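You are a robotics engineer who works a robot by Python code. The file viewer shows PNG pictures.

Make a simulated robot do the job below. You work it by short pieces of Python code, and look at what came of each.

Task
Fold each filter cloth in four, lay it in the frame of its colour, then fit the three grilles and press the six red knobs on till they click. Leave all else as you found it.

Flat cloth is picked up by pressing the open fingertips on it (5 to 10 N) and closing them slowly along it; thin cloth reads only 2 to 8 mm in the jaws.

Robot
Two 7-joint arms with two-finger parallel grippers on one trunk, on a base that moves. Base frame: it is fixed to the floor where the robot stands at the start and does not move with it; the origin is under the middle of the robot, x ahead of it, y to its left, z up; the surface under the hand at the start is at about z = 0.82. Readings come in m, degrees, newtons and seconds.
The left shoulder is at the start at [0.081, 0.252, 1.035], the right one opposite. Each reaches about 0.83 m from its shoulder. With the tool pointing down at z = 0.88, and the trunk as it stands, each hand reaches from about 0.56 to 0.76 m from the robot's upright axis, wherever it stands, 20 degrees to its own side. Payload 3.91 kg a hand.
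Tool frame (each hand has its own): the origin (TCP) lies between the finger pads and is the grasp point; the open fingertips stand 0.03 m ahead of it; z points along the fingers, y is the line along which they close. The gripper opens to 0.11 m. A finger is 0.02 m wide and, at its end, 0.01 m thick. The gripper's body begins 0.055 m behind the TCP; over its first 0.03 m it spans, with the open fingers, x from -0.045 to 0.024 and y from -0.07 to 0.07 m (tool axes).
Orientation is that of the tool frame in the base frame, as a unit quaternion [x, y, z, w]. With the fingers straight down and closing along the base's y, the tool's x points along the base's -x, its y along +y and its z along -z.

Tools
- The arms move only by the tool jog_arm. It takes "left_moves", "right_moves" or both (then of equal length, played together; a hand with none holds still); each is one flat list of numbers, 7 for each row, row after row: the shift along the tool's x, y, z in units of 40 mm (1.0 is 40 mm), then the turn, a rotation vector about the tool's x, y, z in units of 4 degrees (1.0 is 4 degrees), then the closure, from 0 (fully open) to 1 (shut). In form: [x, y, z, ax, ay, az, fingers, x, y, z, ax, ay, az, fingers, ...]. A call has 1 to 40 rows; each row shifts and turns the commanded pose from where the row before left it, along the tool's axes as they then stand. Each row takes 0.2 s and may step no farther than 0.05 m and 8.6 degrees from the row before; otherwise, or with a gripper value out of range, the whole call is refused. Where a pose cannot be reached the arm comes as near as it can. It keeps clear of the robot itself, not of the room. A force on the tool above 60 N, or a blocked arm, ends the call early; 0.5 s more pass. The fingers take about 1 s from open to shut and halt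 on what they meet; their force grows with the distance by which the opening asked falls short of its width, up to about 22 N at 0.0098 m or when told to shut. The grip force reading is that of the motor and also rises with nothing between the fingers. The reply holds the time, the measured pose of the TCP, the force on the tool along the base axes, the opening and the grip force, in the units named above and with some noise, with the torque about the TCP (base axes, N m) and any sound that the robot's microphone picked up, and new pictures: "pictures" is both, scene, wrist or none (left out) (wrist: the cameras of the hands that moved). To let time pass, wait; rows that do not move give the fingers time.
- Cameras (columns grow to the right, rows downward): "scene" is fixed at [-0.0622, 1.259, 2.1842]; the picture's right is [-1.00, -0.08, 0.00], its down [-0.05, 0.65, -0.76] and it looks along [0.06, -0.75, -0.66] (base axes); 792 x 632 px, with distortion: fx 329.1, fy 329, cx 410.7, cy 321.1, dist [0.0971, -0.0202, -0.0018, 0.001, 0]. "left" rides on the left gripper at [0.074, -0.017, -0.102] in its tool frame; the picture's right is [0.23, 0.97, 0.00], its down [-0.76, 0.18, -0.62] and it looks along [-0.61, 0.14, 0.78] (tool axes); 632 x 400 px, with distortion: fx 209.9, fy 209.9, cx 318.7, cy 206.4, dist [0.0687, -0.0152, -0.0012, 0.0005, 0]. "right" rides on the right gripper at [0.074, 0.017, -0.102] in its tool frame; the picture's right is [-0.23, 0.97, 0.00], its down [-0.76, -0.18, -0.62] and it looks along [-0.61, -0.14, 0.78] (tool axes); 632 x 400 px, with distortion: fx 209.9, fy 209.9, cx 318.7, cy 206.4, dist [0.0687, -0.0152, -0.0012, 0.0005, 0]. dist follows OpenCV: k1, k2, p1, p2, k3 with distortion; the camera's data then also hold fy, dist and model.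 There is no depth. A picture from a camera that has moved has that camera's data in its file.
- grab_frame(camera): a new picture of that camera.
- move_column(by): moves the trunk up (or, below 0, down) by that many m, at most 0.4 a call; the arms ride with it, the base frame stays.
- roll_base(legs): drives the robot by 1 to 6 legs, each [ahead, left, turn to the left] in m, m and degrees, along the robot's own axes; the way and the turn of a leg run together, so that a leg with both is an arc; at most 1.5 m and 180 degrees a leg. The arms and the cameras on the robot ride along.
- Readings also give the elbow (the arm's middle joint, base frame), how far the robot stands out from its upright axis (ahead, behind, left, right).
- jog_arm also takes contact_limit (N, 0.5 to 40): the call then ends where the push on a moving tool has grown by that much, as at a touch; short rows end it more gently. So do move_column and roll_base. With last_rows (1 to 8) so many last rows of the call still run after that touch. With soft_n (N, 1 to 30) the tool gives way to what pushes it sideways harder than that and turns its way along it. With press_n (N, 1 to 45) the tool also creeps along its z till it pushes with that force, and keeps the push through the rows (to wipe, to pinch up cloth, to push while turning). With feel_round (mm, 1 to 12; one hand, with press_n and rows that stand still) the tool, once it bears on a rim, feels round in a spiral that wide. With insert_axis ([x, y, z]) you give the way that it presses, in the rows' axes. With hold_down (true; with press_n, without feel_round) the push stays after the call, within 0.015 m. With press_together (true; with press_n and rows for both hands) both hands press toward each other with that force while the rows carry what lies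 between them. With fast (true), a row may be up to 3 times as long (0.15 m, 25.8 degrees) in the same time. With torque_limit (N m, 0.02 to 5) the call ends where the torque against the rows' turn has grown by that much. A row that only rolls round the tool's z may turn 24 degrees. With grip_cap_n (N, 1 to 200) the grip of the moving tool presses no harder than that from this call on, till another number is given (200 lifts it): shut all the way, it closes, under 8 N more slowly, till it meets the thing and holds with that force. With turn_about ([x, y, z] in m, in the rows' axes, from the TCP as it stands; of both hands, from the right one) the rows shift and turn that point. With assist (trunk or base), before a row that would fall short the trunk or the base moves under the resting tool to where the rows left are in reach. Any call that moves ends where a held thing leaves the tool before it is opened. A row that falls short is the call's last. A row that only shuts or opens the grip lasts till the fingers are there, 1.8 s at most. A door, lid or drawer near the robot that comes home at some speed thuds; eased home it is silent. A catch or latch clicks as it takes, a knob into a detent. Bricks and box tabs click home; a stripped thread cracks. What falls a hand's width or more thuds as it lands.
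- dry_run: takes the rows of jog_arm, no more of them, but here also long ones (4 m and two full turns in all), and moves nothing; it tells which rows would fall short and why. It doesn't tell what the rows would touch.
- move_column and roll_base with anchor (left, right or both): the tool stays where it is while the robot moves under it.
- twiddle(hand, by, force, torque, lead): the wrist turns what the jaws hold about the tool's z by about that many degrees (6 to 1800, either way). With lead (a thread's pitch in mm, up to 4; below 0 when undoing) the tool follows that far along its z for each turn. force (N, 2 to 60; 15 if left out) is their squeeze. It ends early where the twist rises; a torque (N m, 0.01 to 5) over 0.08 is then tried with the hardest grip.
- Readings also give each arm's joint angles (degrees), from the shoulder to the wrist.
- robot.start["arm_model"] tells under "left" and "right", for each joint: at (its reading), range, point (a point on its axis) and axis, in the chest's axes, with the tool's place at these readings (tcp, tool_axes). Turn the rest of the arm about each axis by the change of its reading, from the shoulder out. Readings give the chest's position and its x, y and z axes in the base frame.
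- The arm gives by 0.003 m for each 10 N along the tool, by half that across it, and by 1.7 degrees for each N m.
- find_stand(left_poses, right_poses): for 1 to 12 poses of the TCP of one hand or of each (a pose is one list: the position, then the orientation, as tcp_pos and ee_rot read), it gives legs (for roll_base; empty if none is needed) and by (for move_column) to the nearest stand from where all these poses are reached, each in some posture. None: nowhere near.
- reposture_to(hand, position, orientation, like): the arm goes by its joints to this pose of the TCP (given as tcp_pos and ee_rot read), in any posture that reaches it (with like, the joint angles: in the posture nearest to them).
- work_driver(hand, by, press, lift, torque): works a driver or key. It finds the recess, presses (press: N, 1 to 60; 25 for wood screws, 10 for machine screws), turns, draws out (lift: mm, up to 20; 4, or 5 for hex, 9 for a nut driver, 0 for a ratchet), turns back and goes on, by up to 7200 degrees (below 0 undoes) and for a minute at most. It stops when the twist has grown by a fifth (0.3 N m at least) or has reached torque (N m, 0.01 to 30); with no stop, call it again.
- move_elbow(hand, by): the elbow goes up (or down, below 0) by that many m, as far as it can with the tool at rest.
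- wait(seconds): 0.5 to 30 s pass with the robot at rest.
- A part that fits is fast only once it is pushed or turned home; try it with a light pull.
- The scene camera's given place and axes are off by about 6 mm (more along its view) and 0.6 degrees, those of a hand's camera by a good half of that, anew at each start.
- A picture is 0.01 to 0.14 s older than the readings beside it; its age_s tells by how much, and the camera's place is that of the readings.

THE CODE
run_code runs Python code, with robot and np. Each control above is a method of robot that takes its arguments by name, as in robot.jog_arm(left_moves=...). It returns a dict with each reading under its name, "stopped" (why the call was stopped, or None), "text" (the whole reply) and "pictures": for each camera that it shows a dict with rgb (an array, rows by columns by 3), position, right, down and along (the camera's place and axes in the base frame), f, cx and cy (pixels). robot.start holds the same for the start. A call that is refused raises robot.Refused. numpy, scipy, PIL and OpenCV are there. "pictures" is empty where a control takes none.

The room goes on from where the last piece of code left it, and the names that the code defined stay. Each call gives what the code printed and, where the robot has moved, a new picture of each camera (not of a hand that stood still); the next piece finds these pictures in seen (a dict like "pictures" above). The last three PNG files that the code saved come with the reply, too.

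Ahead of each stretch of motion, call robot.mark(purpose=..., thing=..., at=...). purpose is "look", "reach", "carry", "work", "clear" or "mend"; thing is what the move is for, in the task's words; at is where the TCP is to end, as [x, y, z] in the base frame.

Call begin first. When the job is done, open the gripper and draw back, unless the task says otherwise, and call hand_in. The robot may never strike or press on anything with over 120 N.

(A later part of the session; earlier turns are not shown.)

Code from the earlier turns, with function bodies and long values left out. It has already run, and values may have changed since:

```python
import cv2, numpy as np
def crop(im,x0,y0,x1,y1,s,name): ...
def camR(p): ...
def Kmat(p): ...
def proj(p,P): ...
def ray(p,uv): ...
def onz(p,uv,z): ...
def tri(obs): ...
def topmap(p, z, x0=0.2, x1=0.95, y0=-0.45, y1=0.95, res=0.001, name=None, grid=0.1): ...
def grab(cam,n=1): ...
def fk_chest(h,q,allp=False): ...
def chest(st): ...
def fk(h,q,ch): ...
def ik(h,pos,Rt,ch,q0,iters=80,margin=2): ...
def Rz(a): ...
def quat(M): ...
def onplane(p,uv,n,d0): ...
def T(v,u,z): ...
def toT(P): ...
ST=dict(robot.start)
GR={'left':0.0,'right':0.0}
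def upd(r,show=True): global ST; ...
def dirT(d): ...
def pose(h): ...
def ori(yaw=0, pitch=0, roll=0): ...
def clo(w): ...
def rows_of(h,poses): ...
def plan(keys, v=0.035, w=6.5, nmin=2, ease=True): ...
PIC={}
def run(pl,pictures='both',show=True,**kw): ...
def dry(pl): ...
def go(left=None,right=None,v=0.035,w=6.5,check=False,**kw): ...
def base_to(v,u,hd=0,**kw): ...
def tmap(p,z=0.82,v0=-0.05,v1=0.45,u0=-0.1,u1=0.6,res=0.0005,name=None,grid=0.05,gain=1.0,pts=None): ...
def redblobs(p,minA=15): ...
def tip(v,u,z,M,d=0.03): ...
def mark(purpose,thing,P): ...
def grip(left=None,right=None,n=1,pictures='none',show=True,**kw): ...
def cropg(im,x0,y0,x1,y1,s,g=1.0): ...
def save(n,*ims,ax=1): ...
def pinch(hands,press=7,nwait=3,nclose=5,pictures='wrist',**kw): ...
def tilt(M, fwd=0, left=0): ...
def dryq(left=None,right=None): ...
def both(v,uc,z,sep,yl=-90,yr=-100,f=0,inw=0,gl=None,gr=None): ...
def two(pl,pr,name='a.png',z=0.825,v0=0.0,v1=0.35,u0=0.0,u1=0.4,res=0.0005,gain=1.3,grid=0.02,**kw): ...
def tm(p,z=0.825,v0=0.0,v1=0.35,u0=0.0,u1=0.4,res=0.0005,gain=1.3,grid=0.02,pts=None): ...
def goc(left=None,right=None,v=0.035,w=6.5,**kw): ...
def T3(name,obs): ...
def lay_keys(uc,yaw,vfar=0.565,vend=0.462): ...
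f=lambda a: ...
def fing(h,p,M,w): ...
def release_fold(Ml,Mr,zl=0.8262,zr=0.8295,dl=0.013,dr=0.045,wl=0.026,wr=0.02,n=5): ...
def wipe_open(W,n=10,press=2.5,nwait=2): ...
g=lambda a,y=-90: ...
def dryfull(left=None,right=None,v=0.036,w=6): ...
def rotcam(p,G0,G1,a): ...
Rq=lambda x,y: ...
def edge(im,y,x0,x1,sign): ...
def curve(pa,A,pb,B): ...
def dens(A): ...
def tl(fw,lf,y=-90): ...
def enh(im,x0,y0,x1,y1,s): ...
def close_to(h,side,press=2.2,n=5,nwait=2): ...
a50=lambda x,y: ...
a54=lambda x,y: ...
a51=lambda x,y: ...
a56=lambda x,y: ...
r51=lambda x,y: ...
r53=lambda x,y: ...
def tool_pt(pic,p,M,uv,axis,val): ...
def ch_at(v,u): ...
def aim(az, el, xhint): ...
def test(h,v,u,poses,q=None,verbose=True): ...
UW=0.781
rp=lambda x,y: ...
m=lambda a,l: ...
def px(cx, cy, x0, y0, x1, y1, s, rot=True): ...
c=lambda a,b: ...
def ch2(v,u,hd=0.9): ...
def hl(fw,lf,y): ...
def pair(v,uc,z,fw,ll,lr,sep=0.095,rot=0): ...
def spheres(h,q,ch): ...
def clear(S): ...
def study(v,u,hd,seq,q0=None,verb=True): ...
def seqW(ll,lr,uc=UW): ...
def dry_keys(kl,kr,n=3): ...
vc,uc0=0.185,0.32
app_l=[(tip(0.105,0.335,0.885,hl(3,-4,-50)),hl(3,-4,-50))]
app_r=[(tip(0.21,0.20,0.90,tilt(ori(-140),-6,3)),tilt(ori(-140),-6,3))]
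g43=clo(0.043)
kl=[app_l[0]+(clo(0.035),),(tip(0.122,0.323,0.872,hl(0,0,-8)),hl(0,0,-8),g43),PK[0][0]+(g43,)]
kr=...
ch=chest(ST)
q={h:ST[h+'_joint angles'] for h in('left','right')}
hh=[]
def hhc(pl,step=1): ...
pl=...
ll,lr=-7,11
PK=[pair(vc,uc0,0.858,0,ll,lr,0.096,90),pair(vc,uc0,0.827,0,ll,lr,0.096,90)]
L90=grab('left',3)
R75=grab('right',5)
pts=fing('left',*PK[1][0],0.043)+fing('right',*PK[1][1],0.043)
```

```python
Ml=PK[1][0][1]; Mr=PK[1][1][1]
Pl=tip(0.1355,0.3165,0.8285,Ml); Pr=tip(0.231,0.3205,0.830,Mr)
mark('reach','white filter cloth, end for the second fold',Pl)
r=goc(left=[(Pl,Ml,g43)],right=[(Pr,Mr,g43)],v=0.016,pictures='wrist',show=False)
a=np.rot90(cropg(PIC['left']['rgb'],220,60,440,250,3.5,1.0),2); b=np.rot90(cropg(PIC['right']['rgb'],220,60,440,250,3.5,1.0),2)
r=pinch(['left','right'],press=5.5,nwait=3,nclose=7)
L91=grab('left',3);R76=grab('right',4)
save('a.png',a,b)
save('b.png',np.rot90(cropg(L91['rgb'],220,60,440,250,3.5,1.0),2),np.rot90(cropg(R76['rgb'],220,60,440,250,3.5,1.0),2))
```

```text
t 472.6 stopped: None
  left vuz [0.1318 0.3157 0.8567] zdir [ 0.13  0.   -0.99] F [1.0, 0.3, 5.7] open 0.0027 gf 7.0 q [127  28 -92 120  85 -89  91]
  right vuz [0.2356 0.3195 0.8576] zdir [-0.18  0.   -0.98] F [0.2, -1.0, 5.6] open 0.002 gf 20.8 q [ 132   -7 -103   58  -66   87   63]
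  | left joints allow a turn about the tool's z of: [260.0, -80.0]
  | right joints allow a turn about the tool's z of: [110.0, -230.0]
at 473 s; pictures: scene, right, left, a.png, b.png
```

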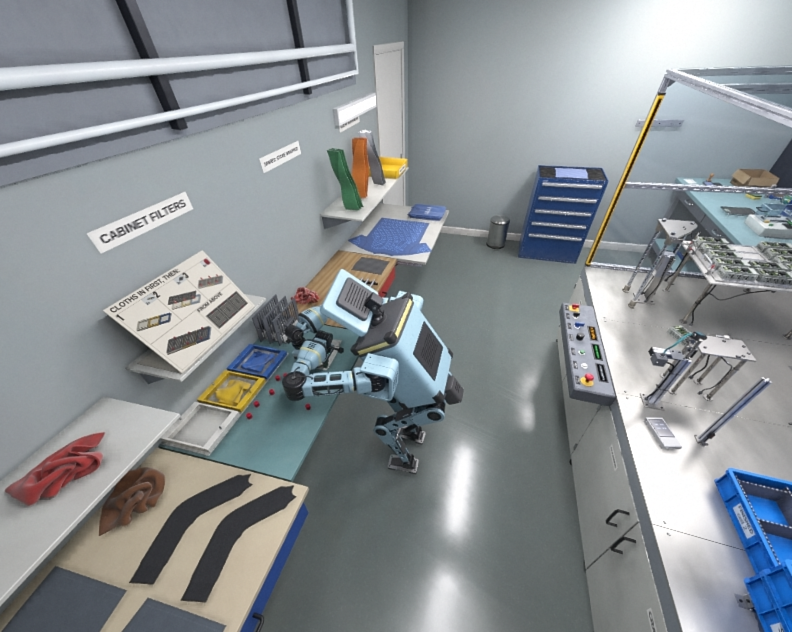

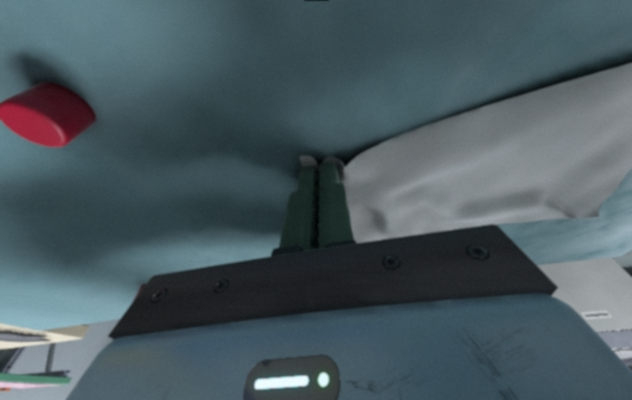

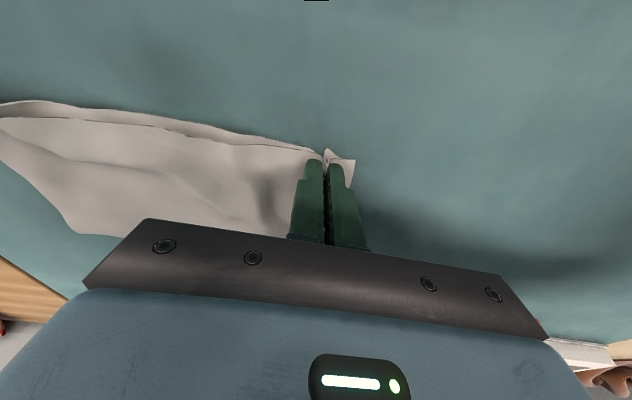

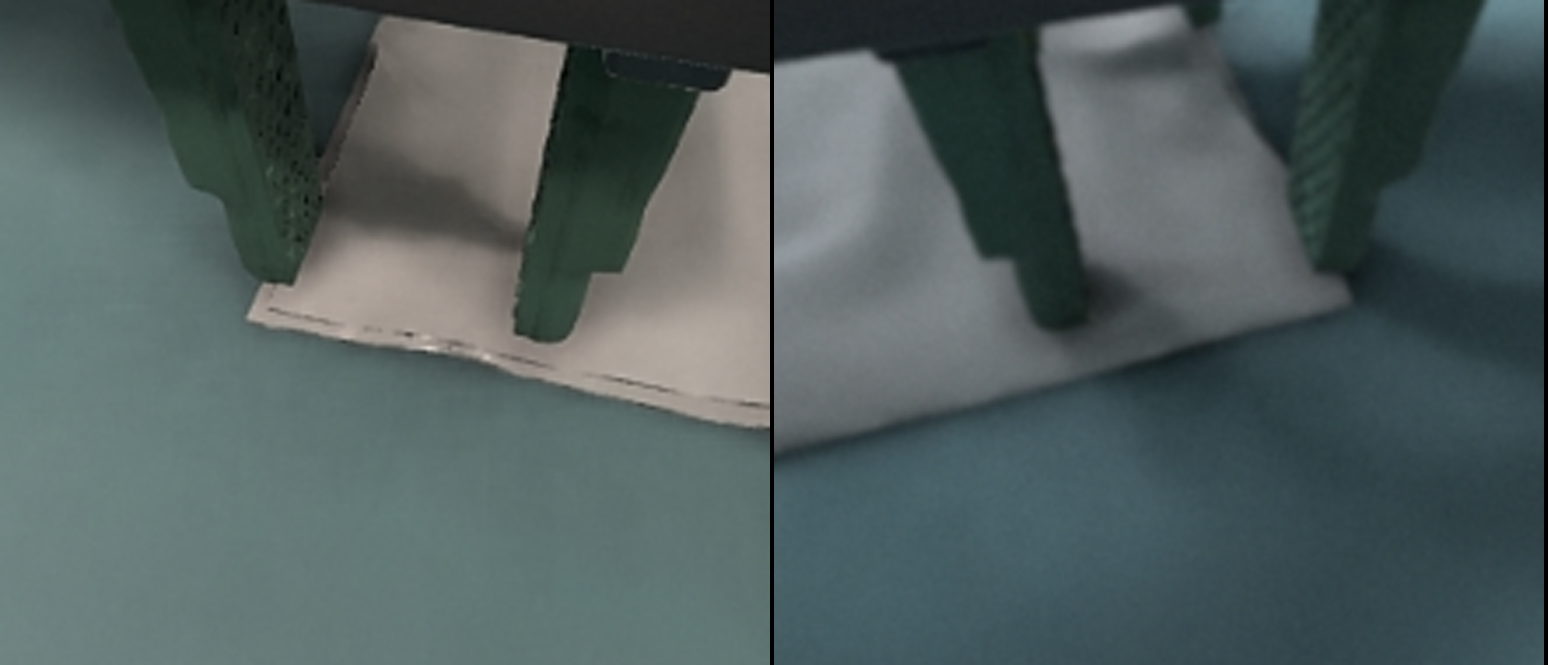

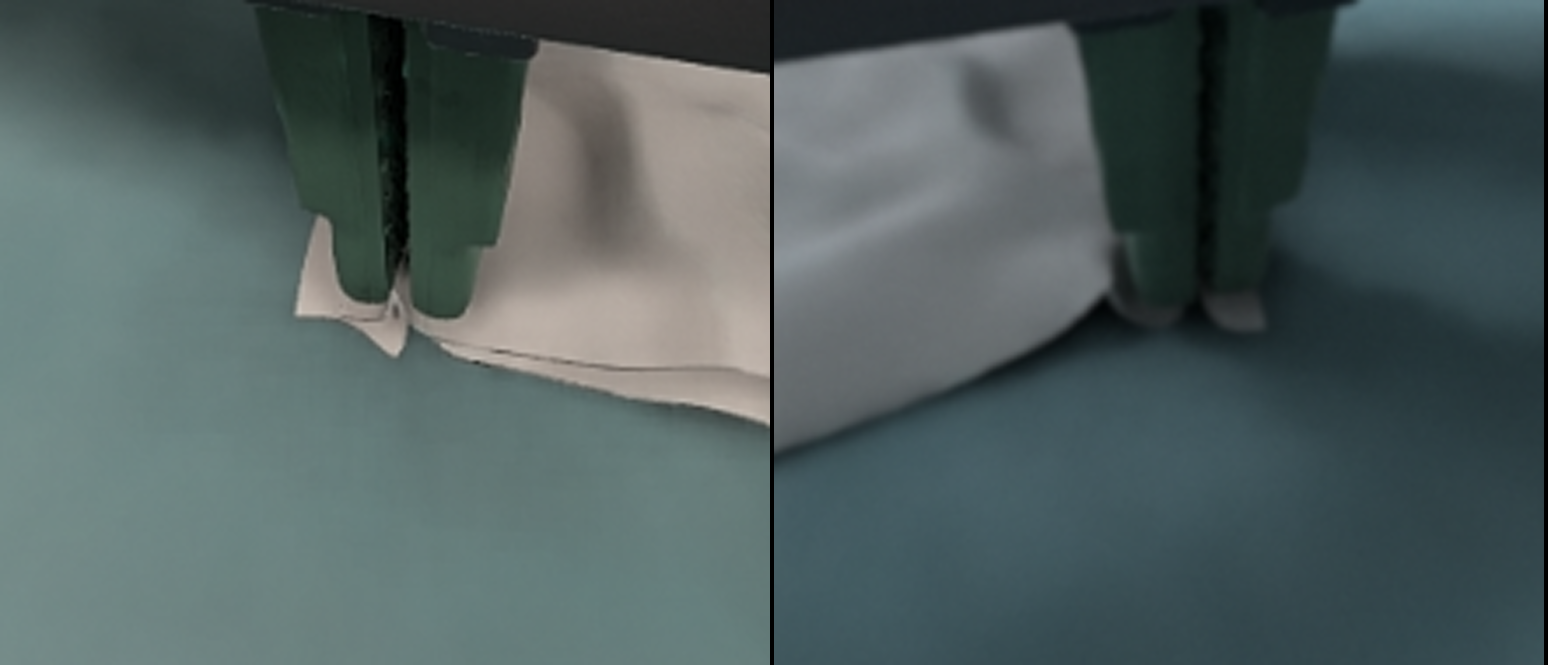

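```python
pl0,Ml=pose('left'); pr0,Mr=pose('right')
tl0=toT(pl0+0.03*Ml[:,2]); tr0=toT(pr0+0.03*Mr[:,2]); print(tl0,tr0); sep=float(np.linalg.norm(tl0-tr0))-0.001; vc=(tl0[0]+tr0[0])/2; print(sep,vc)
up=np.array([0,0,0.002])
K1=pair(vc,0.303,0.872,0,-8,11,sep,90)
mark('work','white filter cloth, second fold',K1[0][0])
r=goc(left=[(pl0+up,Ml),(pl0+2*up,Ml),K1[0]],right=[(pr0+up,Mr),(pr0+2*up,Mr),K1[1]],v=[0.002,0.002,0.016])
L92=grab('left',3);R77=grab('right',4)
save('b.png',np.rot90(cropg(L92['rgb'],120,40,420,250,3.2,1.0),2),np.rot90(cropg(R77['rgb'],220,40,520,250,3.2,1.1),2))
```

```text
[0.1356 0.3158 0.8269] [0.2301 0.3196 0.8281]
0.09355612125221707 0.18283186962505044
t 474.5 stopped: None
  left vuz [0.1321 0.3041 0.8995] zdir [ 0.13  0.   -0.99] F [0.7, -0.3, -0.4] open 0.0027 gf 7.2 q [130  26 -87 119  90 -92  91]
  right vuz [0.2356 0.3033 0.8992] zdir [-0.19 -0.   -0.98] F [0.4, 0.0, -0.4] open 0.002 gf 20.8 q [ 136   -4 -101   60  -64   91   64]
  | left joints allow a turn about the tool's z of: [260.0, -80.0]
  | right joints allow a turn about the tool's z of: [110.0, -230.0]
at 474 s; pictures: scene, right, left, b.png
```

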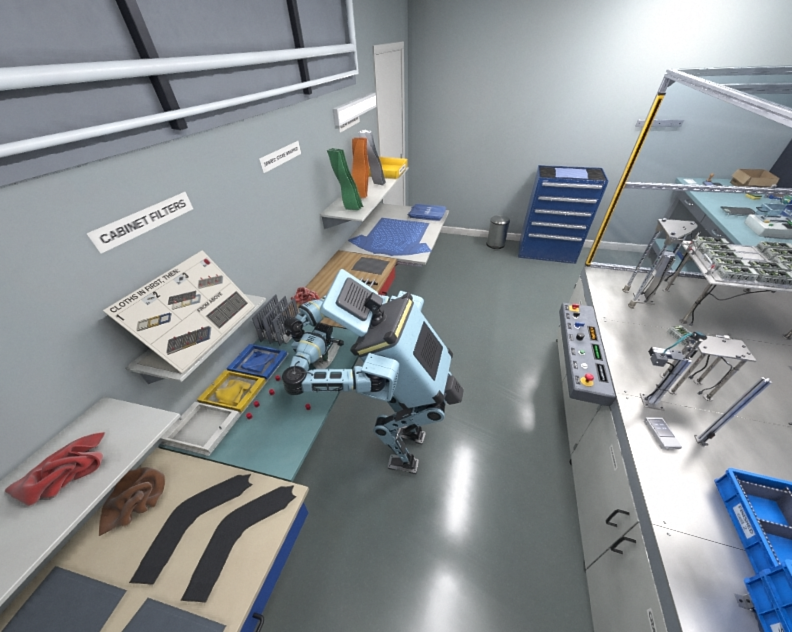

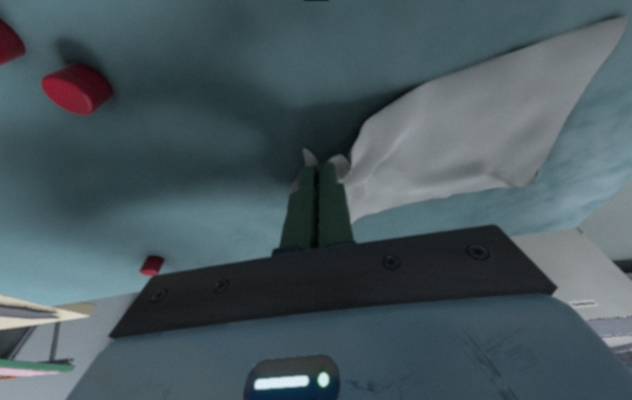

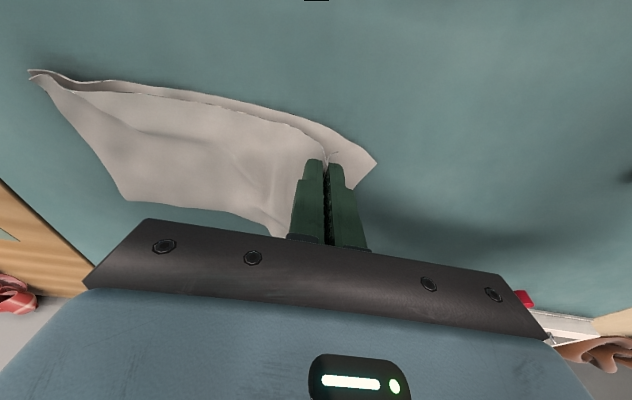

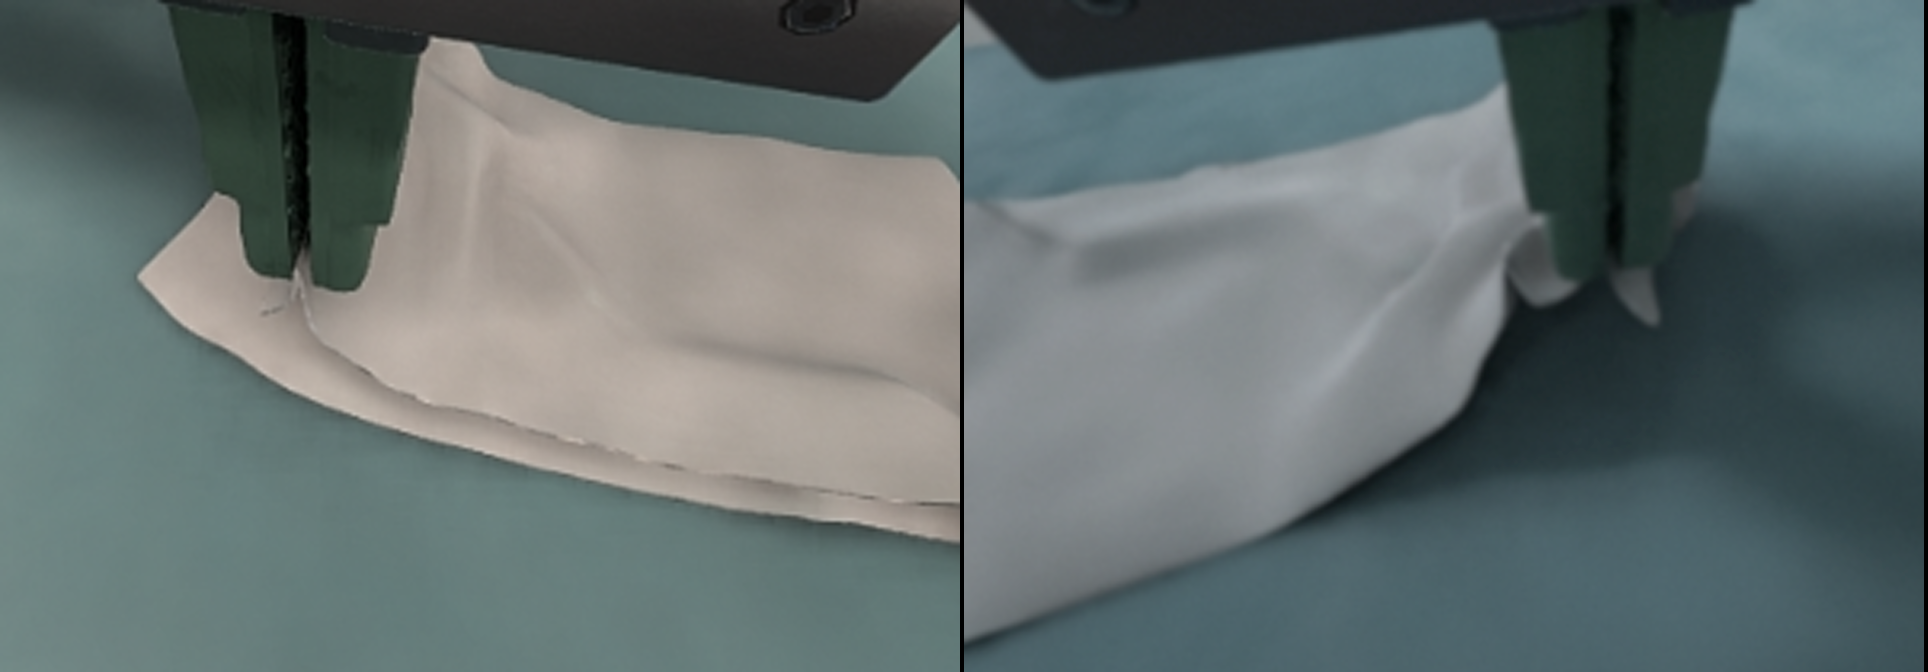

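```python
Ml=pair(vc,0.3,0.83,0,0,20,sep,90)[0][1]; Mr=pair(vc,0.3,0.83,0,0,20,sep,90)[1][1]
Ml1=pair(vc,0.3,0.83,0,-3,17,sep,90)[0][1]; Mr1=pair(vc,0.3,0.83,0,-3,17,sep,90)[1][1]
kl=[(tip(0.136,0.307,0.845,Ml1),Ml1,1.0),(tip(0.136,0.308,0.835,Ml),Ml,1.0),(tip(0.136,0.310,0.835,Ml),Ml,clo(0.024)),(tip(0.137,0.318,0.858,Ml),Ml,clo(0.042))]
kr=[(tip(0.2295,0.308,0.845,Mr1),Mr1),(tip(0.2295,0.309,0.833,Mr),Mr),(None,),(None,)]
print(hhc(plan({'left':kl,'right':kr},0.02,6),2))
mark('mend','white filter cloth, pinch both layers',tip(0.14,0.32,0.828,Ml))
r=goc(left=kl,right=kr,v=[0.015,0.008,0.0008,0.012],w=4)
L93=grab('left',3);R78=grab('right',4)
two(L93,R78,v0=0.10,v1=0.28,u0=0.24,u1=0.39,gain=1.0,z=0.827,res=0.00025)
save('b.png',np.rot90(cropg(L93['rgb'],120,40,420,250,3.2,1.0),2),np.rot90(cropg(R78['rgb'],220,40,520,250,3.2,1.1),2))
```

```text
[(0.022, 0, 2), (0.014, 0, 2), (0.021, 0, 2)]
t 476.8 stopped: None
  left vuz [0.137 0.318 0.888] zdir [ 0.01 -0.   -1.  ] F [0.2, -0.1, -0.4] open 0.0425 gf 0.0 q [128  28 -87 115  95 -92  86]
  right vuz [0.24   0.3089 0.861 ] zdir [-0.34  0.   -0.94] F [0.5, -0.1, 0.0] open 0.002 gf 20.6 q [ 129   -9 -101   47  -61   96   56]
  | left joints allow a turn about the tool's z of: [250.0, -90.0]
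  | right joints allow a turn about the tool's z of: [120.0, -230.0]
at 477 s; pictures: scene, right, left, a.png, b.png
```

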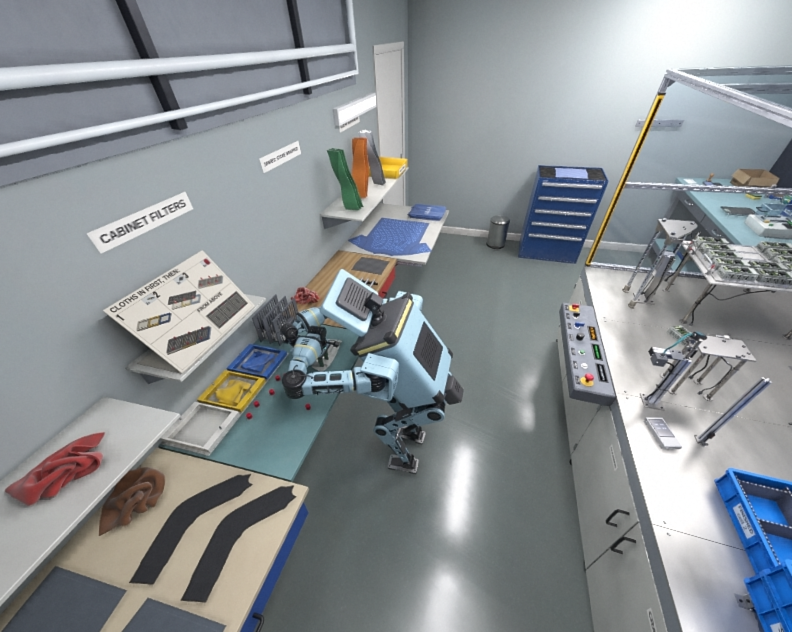

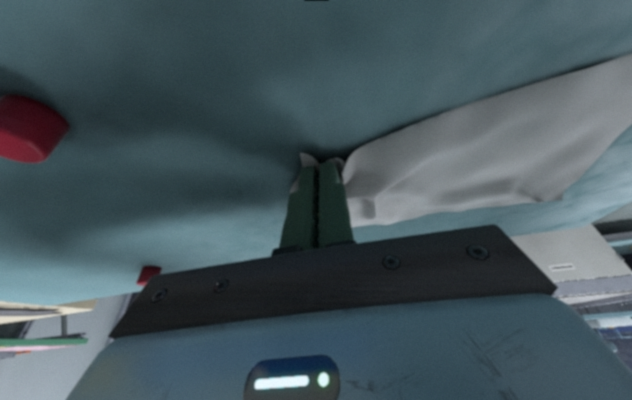

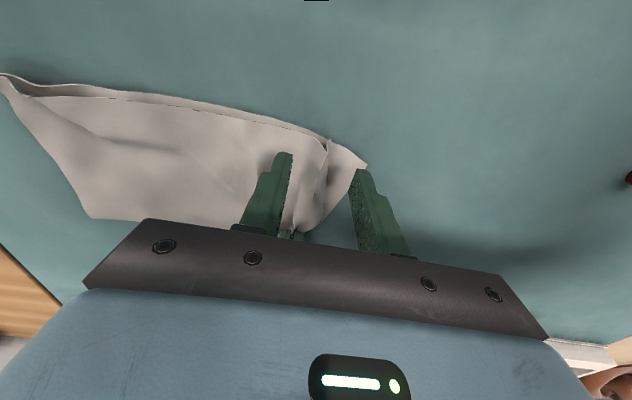

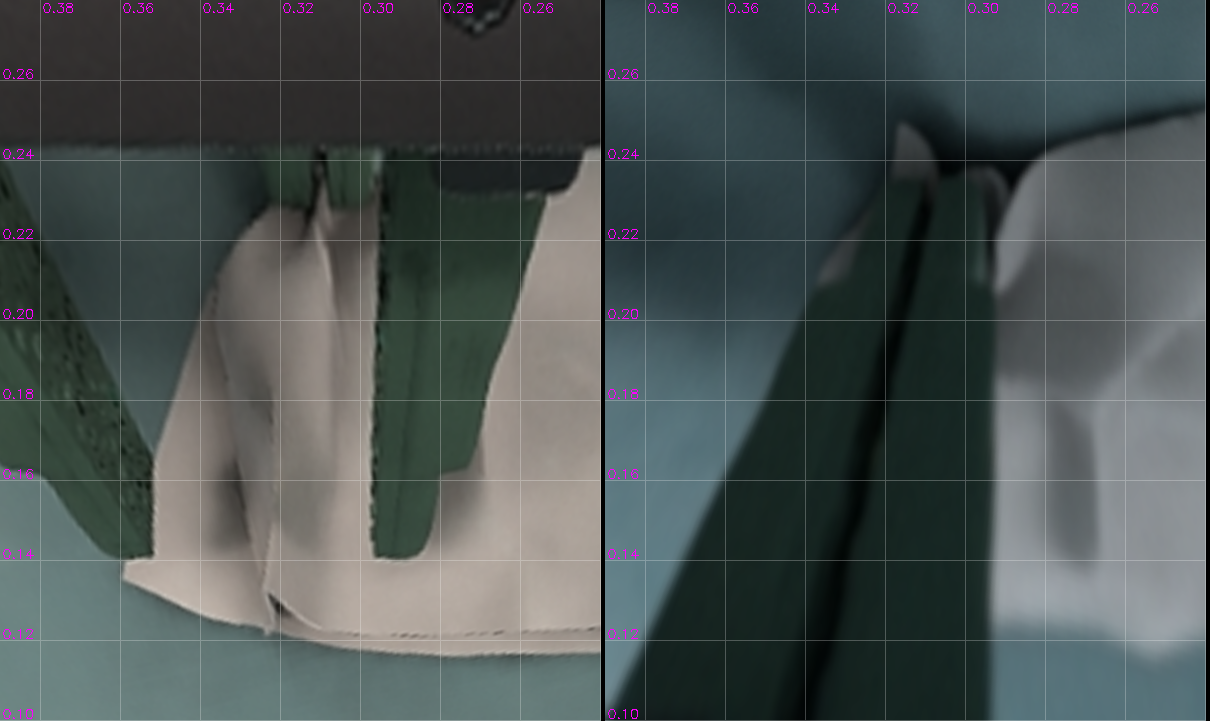

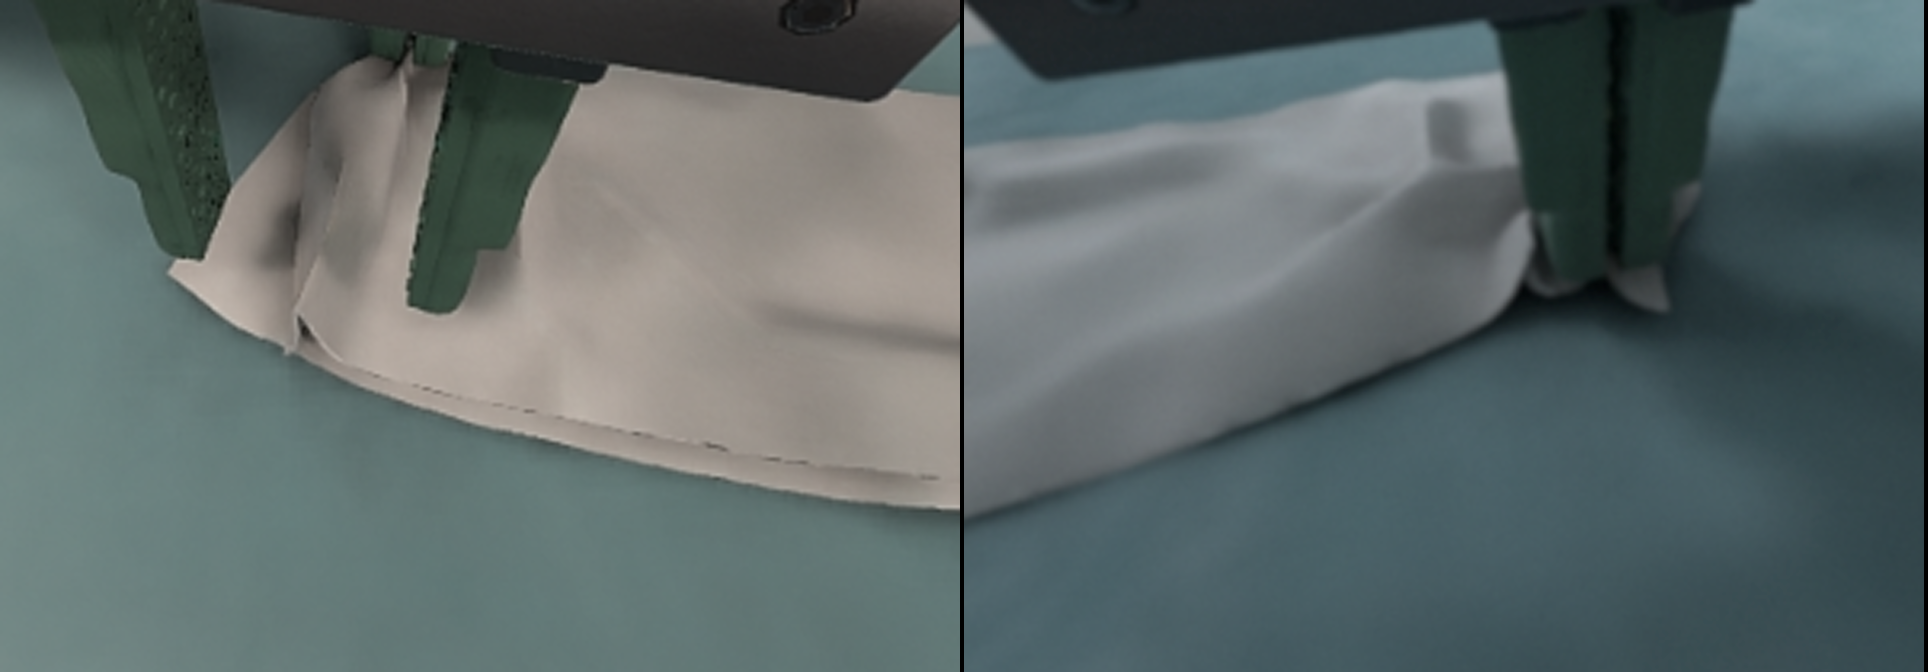

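```python
Ml=tilt(ori(0),1,-2.5)
P=tip(0.1425,0.3245,0.828,Ml)
mark('mend','white filter cloth, pinch both layers',P)
r=goc(left=[(tip(0.142,0.3245,0.845,Ml),Ml),(P,Ml,clo(0.043))],v=0.014,pictures='wrist',show=False)
a=np.rot90(cropg(PIC['left']['rgb'],220,60,440,250,3.5,1.0),2)
rows=[0,0,0,0,0,0,GR['left']]*3
n=6
for i in range(n): rows+=[0,-0.0125/n/0.04,0,0,0,0,clo(0.043-(0.043-0.012)*(i+1)/n)]
rows+=[0,-0.003/0.04,0,0,0,0,1.0, 0,0,0,0,0,0,1.0, 0,0,0,0,0,0,1.0]
r=robot.jog_arm(pictures='wrist',press_n=8,left_moves=[float(x) for x in rows]); GR['left']=1.0; PIC.update(r['pictures']); upd(r)
L94=grab('left',3)
save('a.png',a,np.rot90(cropg(L94['rgb'],220,60,440,250,3.5,1.0),2))
```

```text
t 480.7 stopped: None
  left vuz [0.142  0.3099 0.8553] zdir [ 0.02 -0.05 -1.  ] F [0.6, 1.8, 9.4] open 0.0048 gf 5.0 q [124  28 -88 114  90 -89  85]
  right vuz [0.2397 0.309  0.8612] zdir [-0.34  0.   -0.94] F [0.5, 0.1, 0.0] open 0.002 gf 20.6 q [ 129   -9 -101   47  -61   96   56]
  | left joints allow a turn about the tool's z of: [250.0, -80.0]
at 481 s; pictures: scene, left, a.png
```

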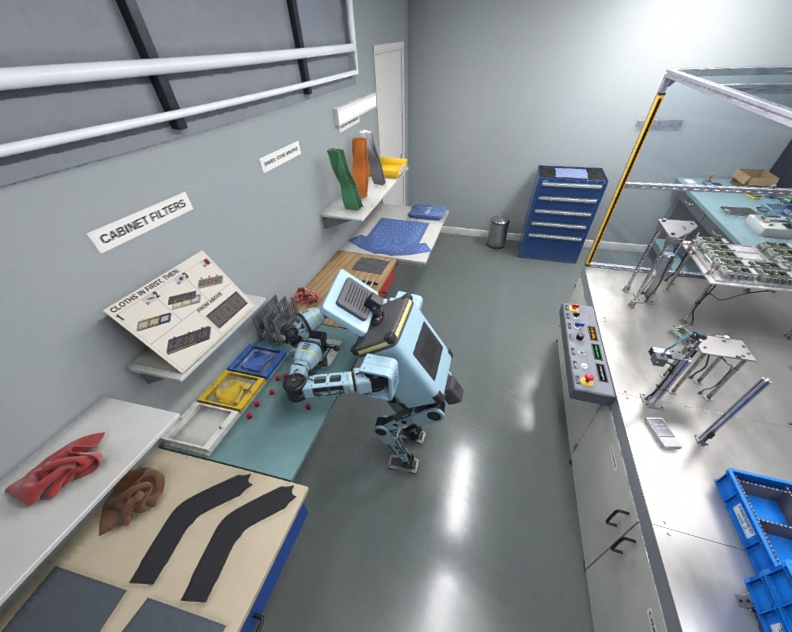

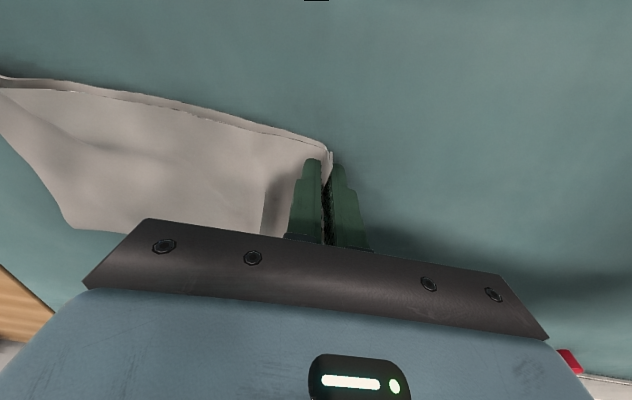

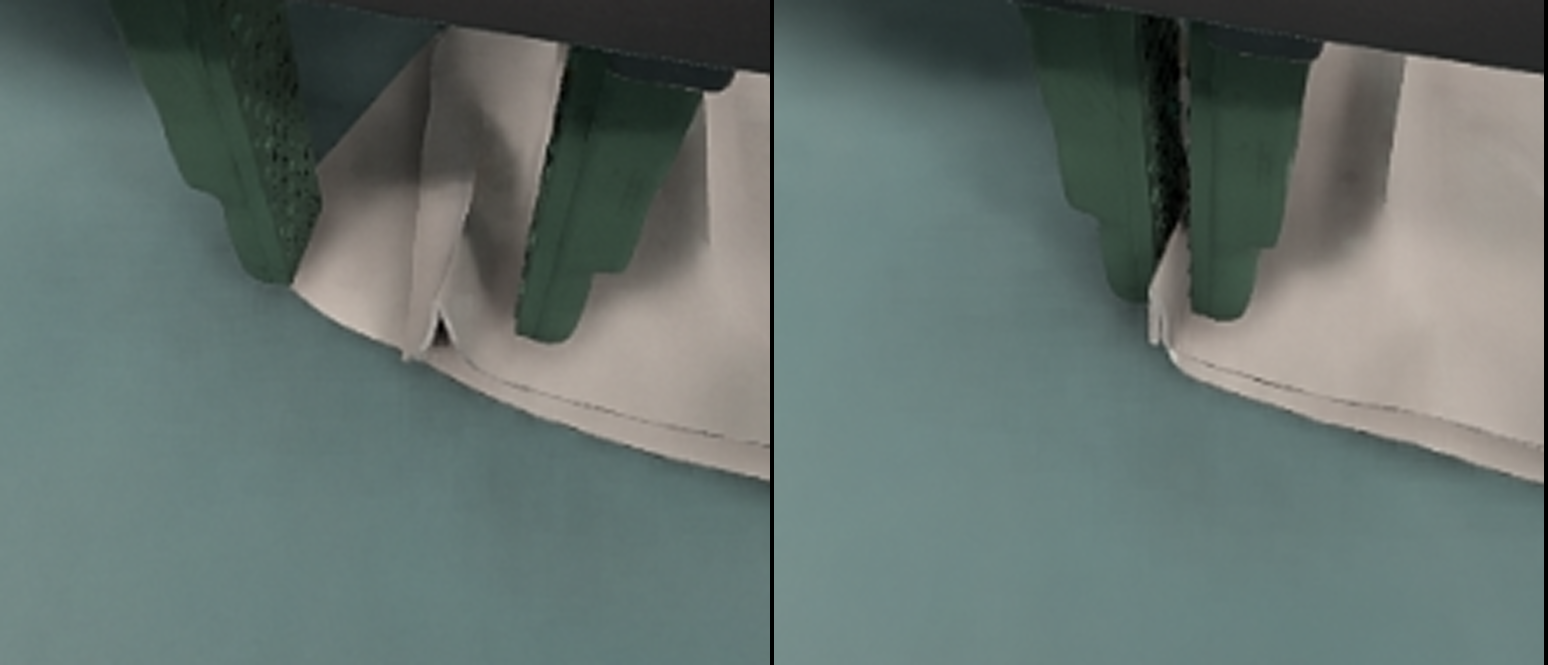

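```python
pl0,Ml=pose('left'); pr0,Mr=pose('right')
mark('work','white filter cloth, second fold',pl0+[0,0,0.045])
r=robot.jog_arm(left_moves=[0,0,-0.055,0,0,0,1.0, 0,0,0,0,0,0,1.0, 0,0,0,0,0,0,1.0],pictures='none'); upd(r)
tl0=toT(pl0+0.03*Ml[:,2]); tr0=toT(pr0+0.03*Mr[:,2]); sep=float(np.linalg.norm((tl0-tr0)[:2])); vc=(tl0[0]+tr0[0])/2; print(sep,vc)
K1=pair(vc,0.298,0.872,0,-6,15,sep,90)
r=goc(left=[K1[0]],right=[K1[1]],v=0.014)
L95=grab('left',3);R79=grab('right',4)
save('b.png',np.rot90(cropg(L95['rgb'],120,40,420,250,3.2,1.0),2),np.rot90(cropg(R79['rgb'],220,40,520,250,3.2,1.1),2))
```

```text
t 481.4 stopped: None
  left vuz [0.1419 0.3098 0.8555] zdir [ 0.02 -0.05 -1.  ] F [0.4, 0.5, 3.2] open 0.0048 gf 4.3 q [124  28 -88 114  90 -89  85]
  right vuz [0.2399 0.3089 0.8611] zdir [-0.34  0.   -0.94] F [0.6, 0.0, -0.1] open 0.002 gf 21.1 q [ 129   -9 -101   47  -61   96   56]
  | left joints allow a turn about the tool's z of: [250.0, -80.0]
0.08688896077975028 0.1859566551617268
t 482.9 stopped: None
  left vuz [0.1391 0.2974 0.9004] zdir [ 0.1  -0.   -0.99] F [0.2, -0.4, -0.5] open 0.0048 gf 4.9 q [129  25 -86 115  91 -94  90]
  right vuz [0.2364 0.2977 0.9007] zdir [-0.26 -0.   -0.97] F [0.3, -0.2, 0.1] open 0.002 gf 20.2 q [ 135   -4 -100   57  -62   94   61]
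  | left joints allow a turn about the tool's z of: [260.0, -80.0]
  | right joints allow a turn about the tool's z of: [120.0, -230.0]
at 483 s; pictures: scene, right, left, b.png
```

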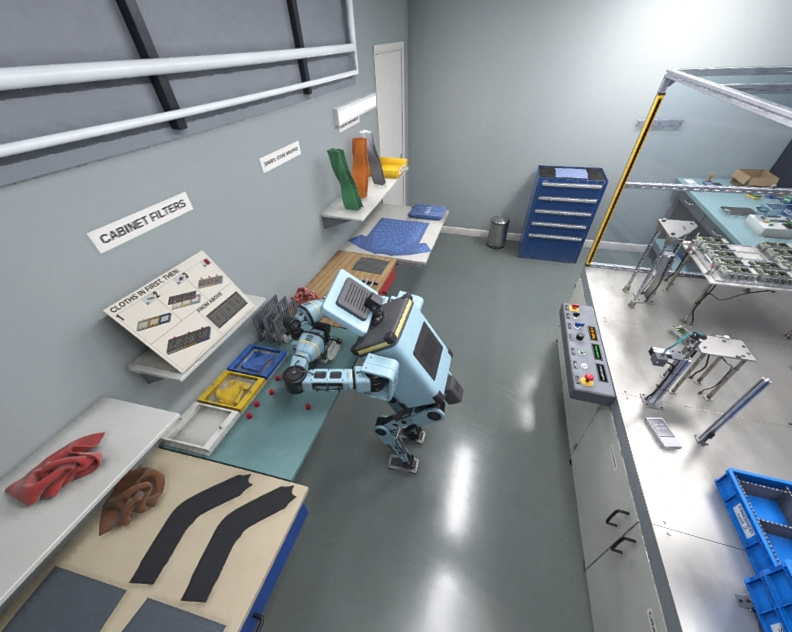

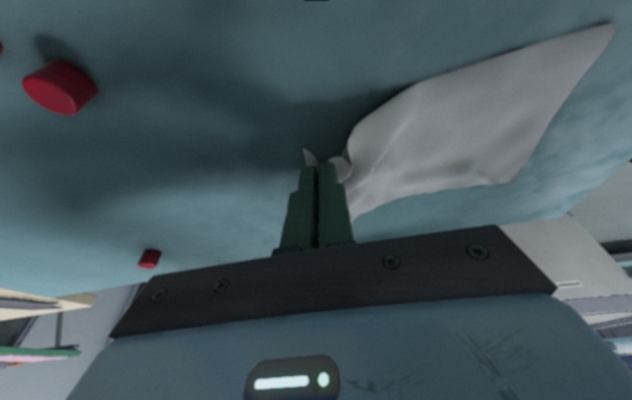

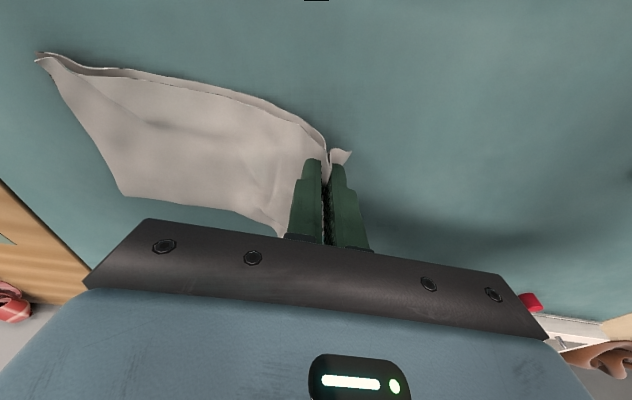

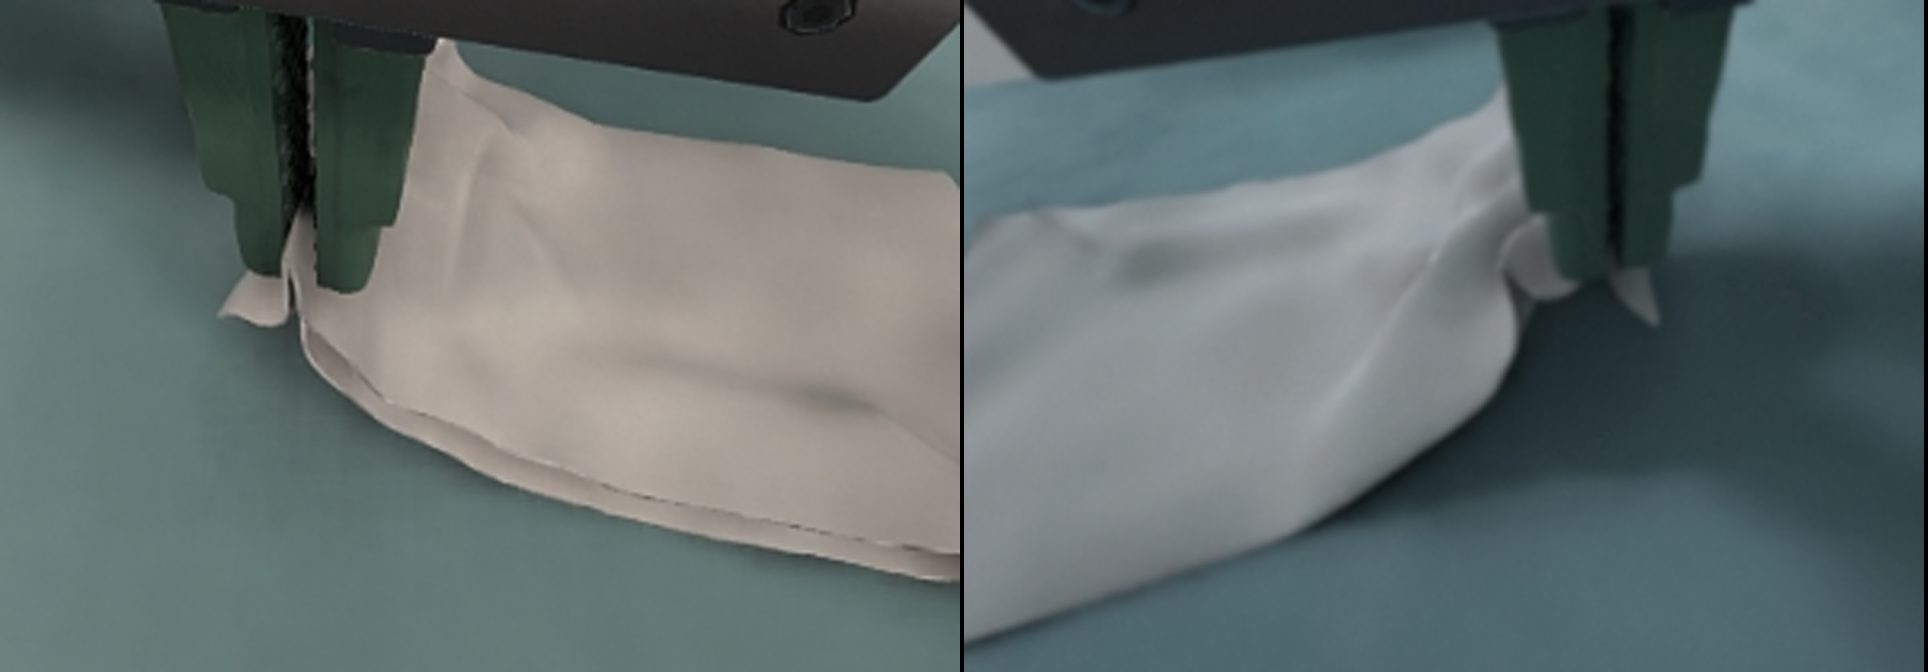

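```python
sep=0.087
LF=[pair(0.19,0.265,0.96,0,-10,13,sep,78),pair(0.205,0.25,1.04,18,-10,13,sep,44),pair(0.22,0.29,1.095,40,0,22,sep,12),pair(0.22,0.38,1.11,54,10,30,sep,0)]
kl=[p[0] for p in LF]; kr=[p[1] for p in LF]
hh=hhc(plan({'left':kl,'right':kr},0.04,8),2); print(hh)
print(dryfull(left=kl,right=kr,v=0.024,w=5.5))
mark('carry','white filter cloth',kl[-1][0])
r=goc(left=kl,right=kr,v=0.024,w=5.5)
upd(robot.wait(seconds=0.8),False)
L96=grab('left',2);R80=grab('right',3);S9=grab('scene',4)
save('a.png',np.rot90(cropg(L96['rgb'],250,0,632,260,2.5,1.0),2),np.rot90(cropg(R80['rgb'],0,0,382,260,2.5,1.0),2))
```

```text
[(0.024, 0, 2), (0.037, 9, 10), (0.039, 9, 10), (0.04, 9, 10), (0.034, 9, 10), (0.03, 9, 10), (0.036, 9, 10), (0.034, 9, 10)]
(23, 'every row is in reach')
t 488.2 stopped: None
  left vuz [0.1955 0.4184 1.1276] zdir [ 0.8   0.17 -0.58] F [-0.1, -0.6, -0.9] open 0.0044 gf 3.4 q [ 155   41  -83  125   70 -102   -8]
  right vuz [0.2005 0.3215 1.126 ] zdir [ 0.7   0.5  -0.51] F [0.3, 0.1, -0.3] open 0.002 gf 20.3 q [ 135   13  -67  110 -124   83  172]
  | left joints allow a turn about the tool's z of: [160.0, -180.0]
  | right joints allow a turn about the tool's z of: [30.0, -170.0]
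at 489 s; pictures: scene, right, left, a.png
```

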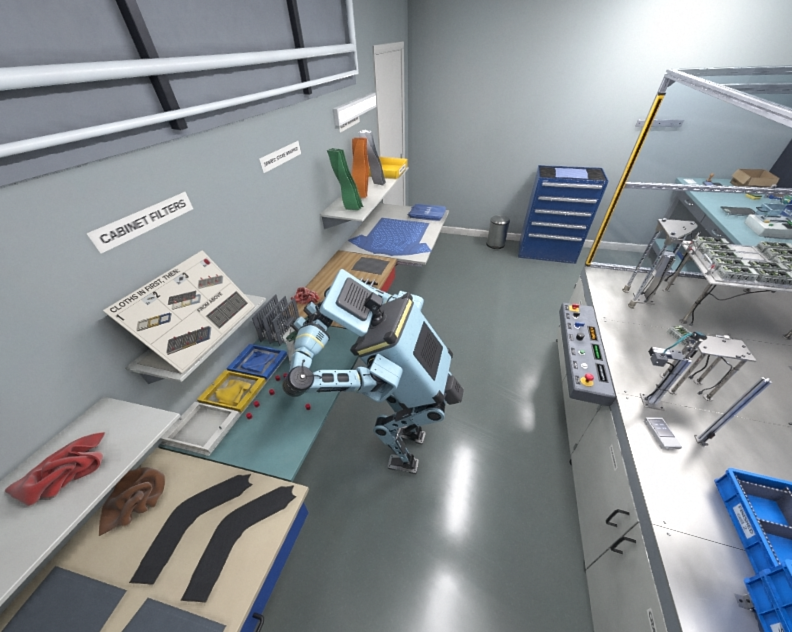

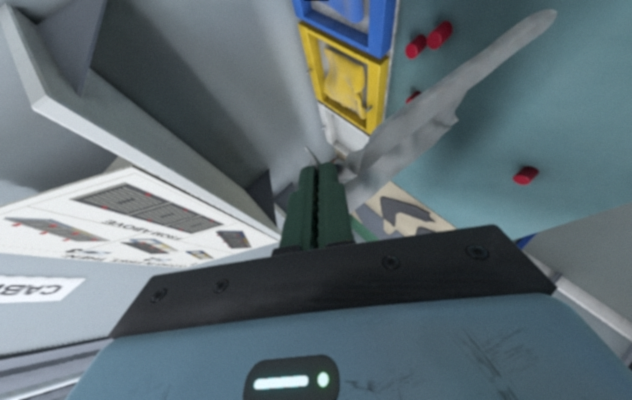

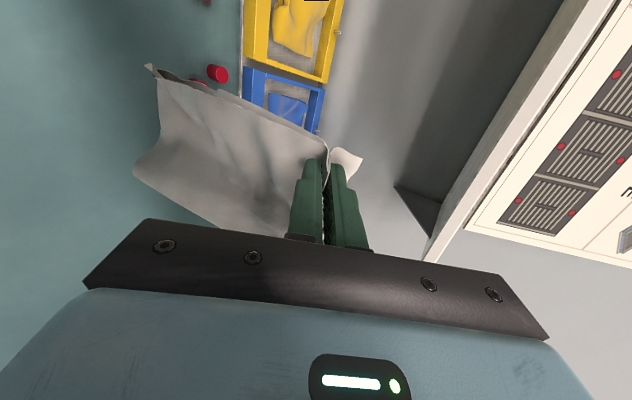

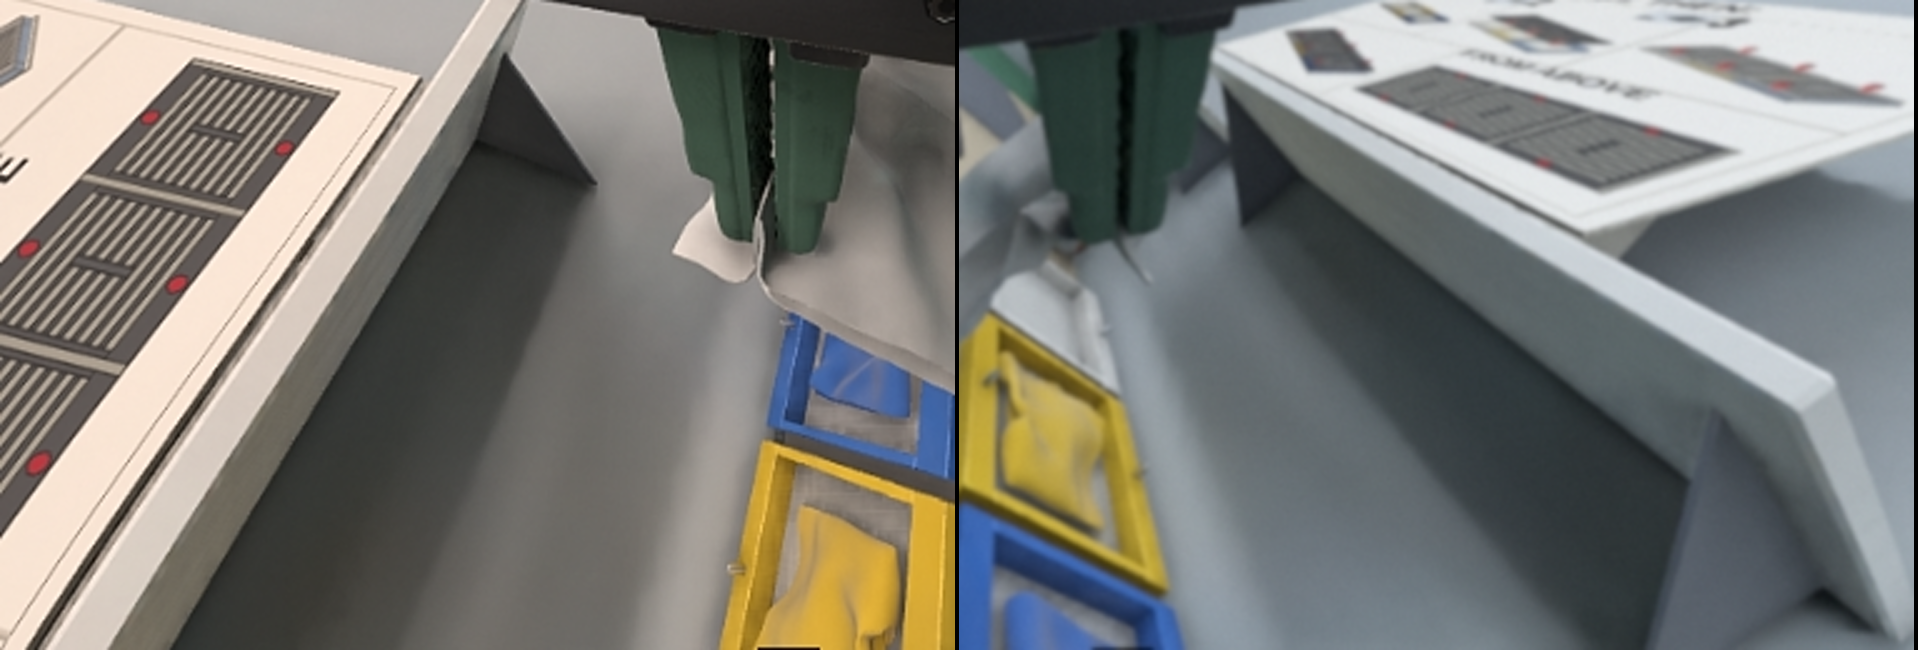

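```python
save('a.png',cropg(L96['rgb'],110,40,350,250,4.5,1.1),cropg(R80['rgb'],320,0,580,210,4,1.1))
A=T3('fold corner',[(L96,(132.5,171)),(R80,(556,11))])
B=T3('open corner',[(L96,(146,65)),(R80,(458,120))])
print(ST['left_opening'],ST['left_grasp_force'])
def seqW(dv=0,du=0,ll=16,lr=35): 
    S=[(0.38,1.105,68),(0.432,1.095,74),(0.436,1.045,66),(0.47,1.012,64),(0.51,0.975,62),(0.545,0.935,58),(0.515,0.895,42),(0.485,0.865,26),(0.472,0.846,8)]
    return [pair(v+dv,UW+du,z,fw,ll,lr,sep) for v,z,fw in S]
x,y,a=ST['robot x, y, heading']; bv,bu,_=toT([x,y,0]); print(bv,bu)
for ub in (0.56,0.59,0.62):
    Q=seqW(bv+0.19,bu-ub); print(ub,dry_keys([p[0] for p in Q],[p[1] for p in Q],3))
```

```text
fold corner [0.1891 0.3468 0.8929] [[np.float64(0.5), np.float64(-0.1)], [np.float64(0.8), np.float64(-0.0)]]
open corner [0.2076 0.4553 0.9105] [[np.float64(-1.3), np.float64(-0.2)], [np.float64(-0.9), np.float64(-0.0)]]
0.0044 3.2
-0.2970462761904643 0.23542770475656888
0.56 every row is in reach
0.59 every row is in reach
0.62 every row is in reach
at 489 s; pictures: scene
```

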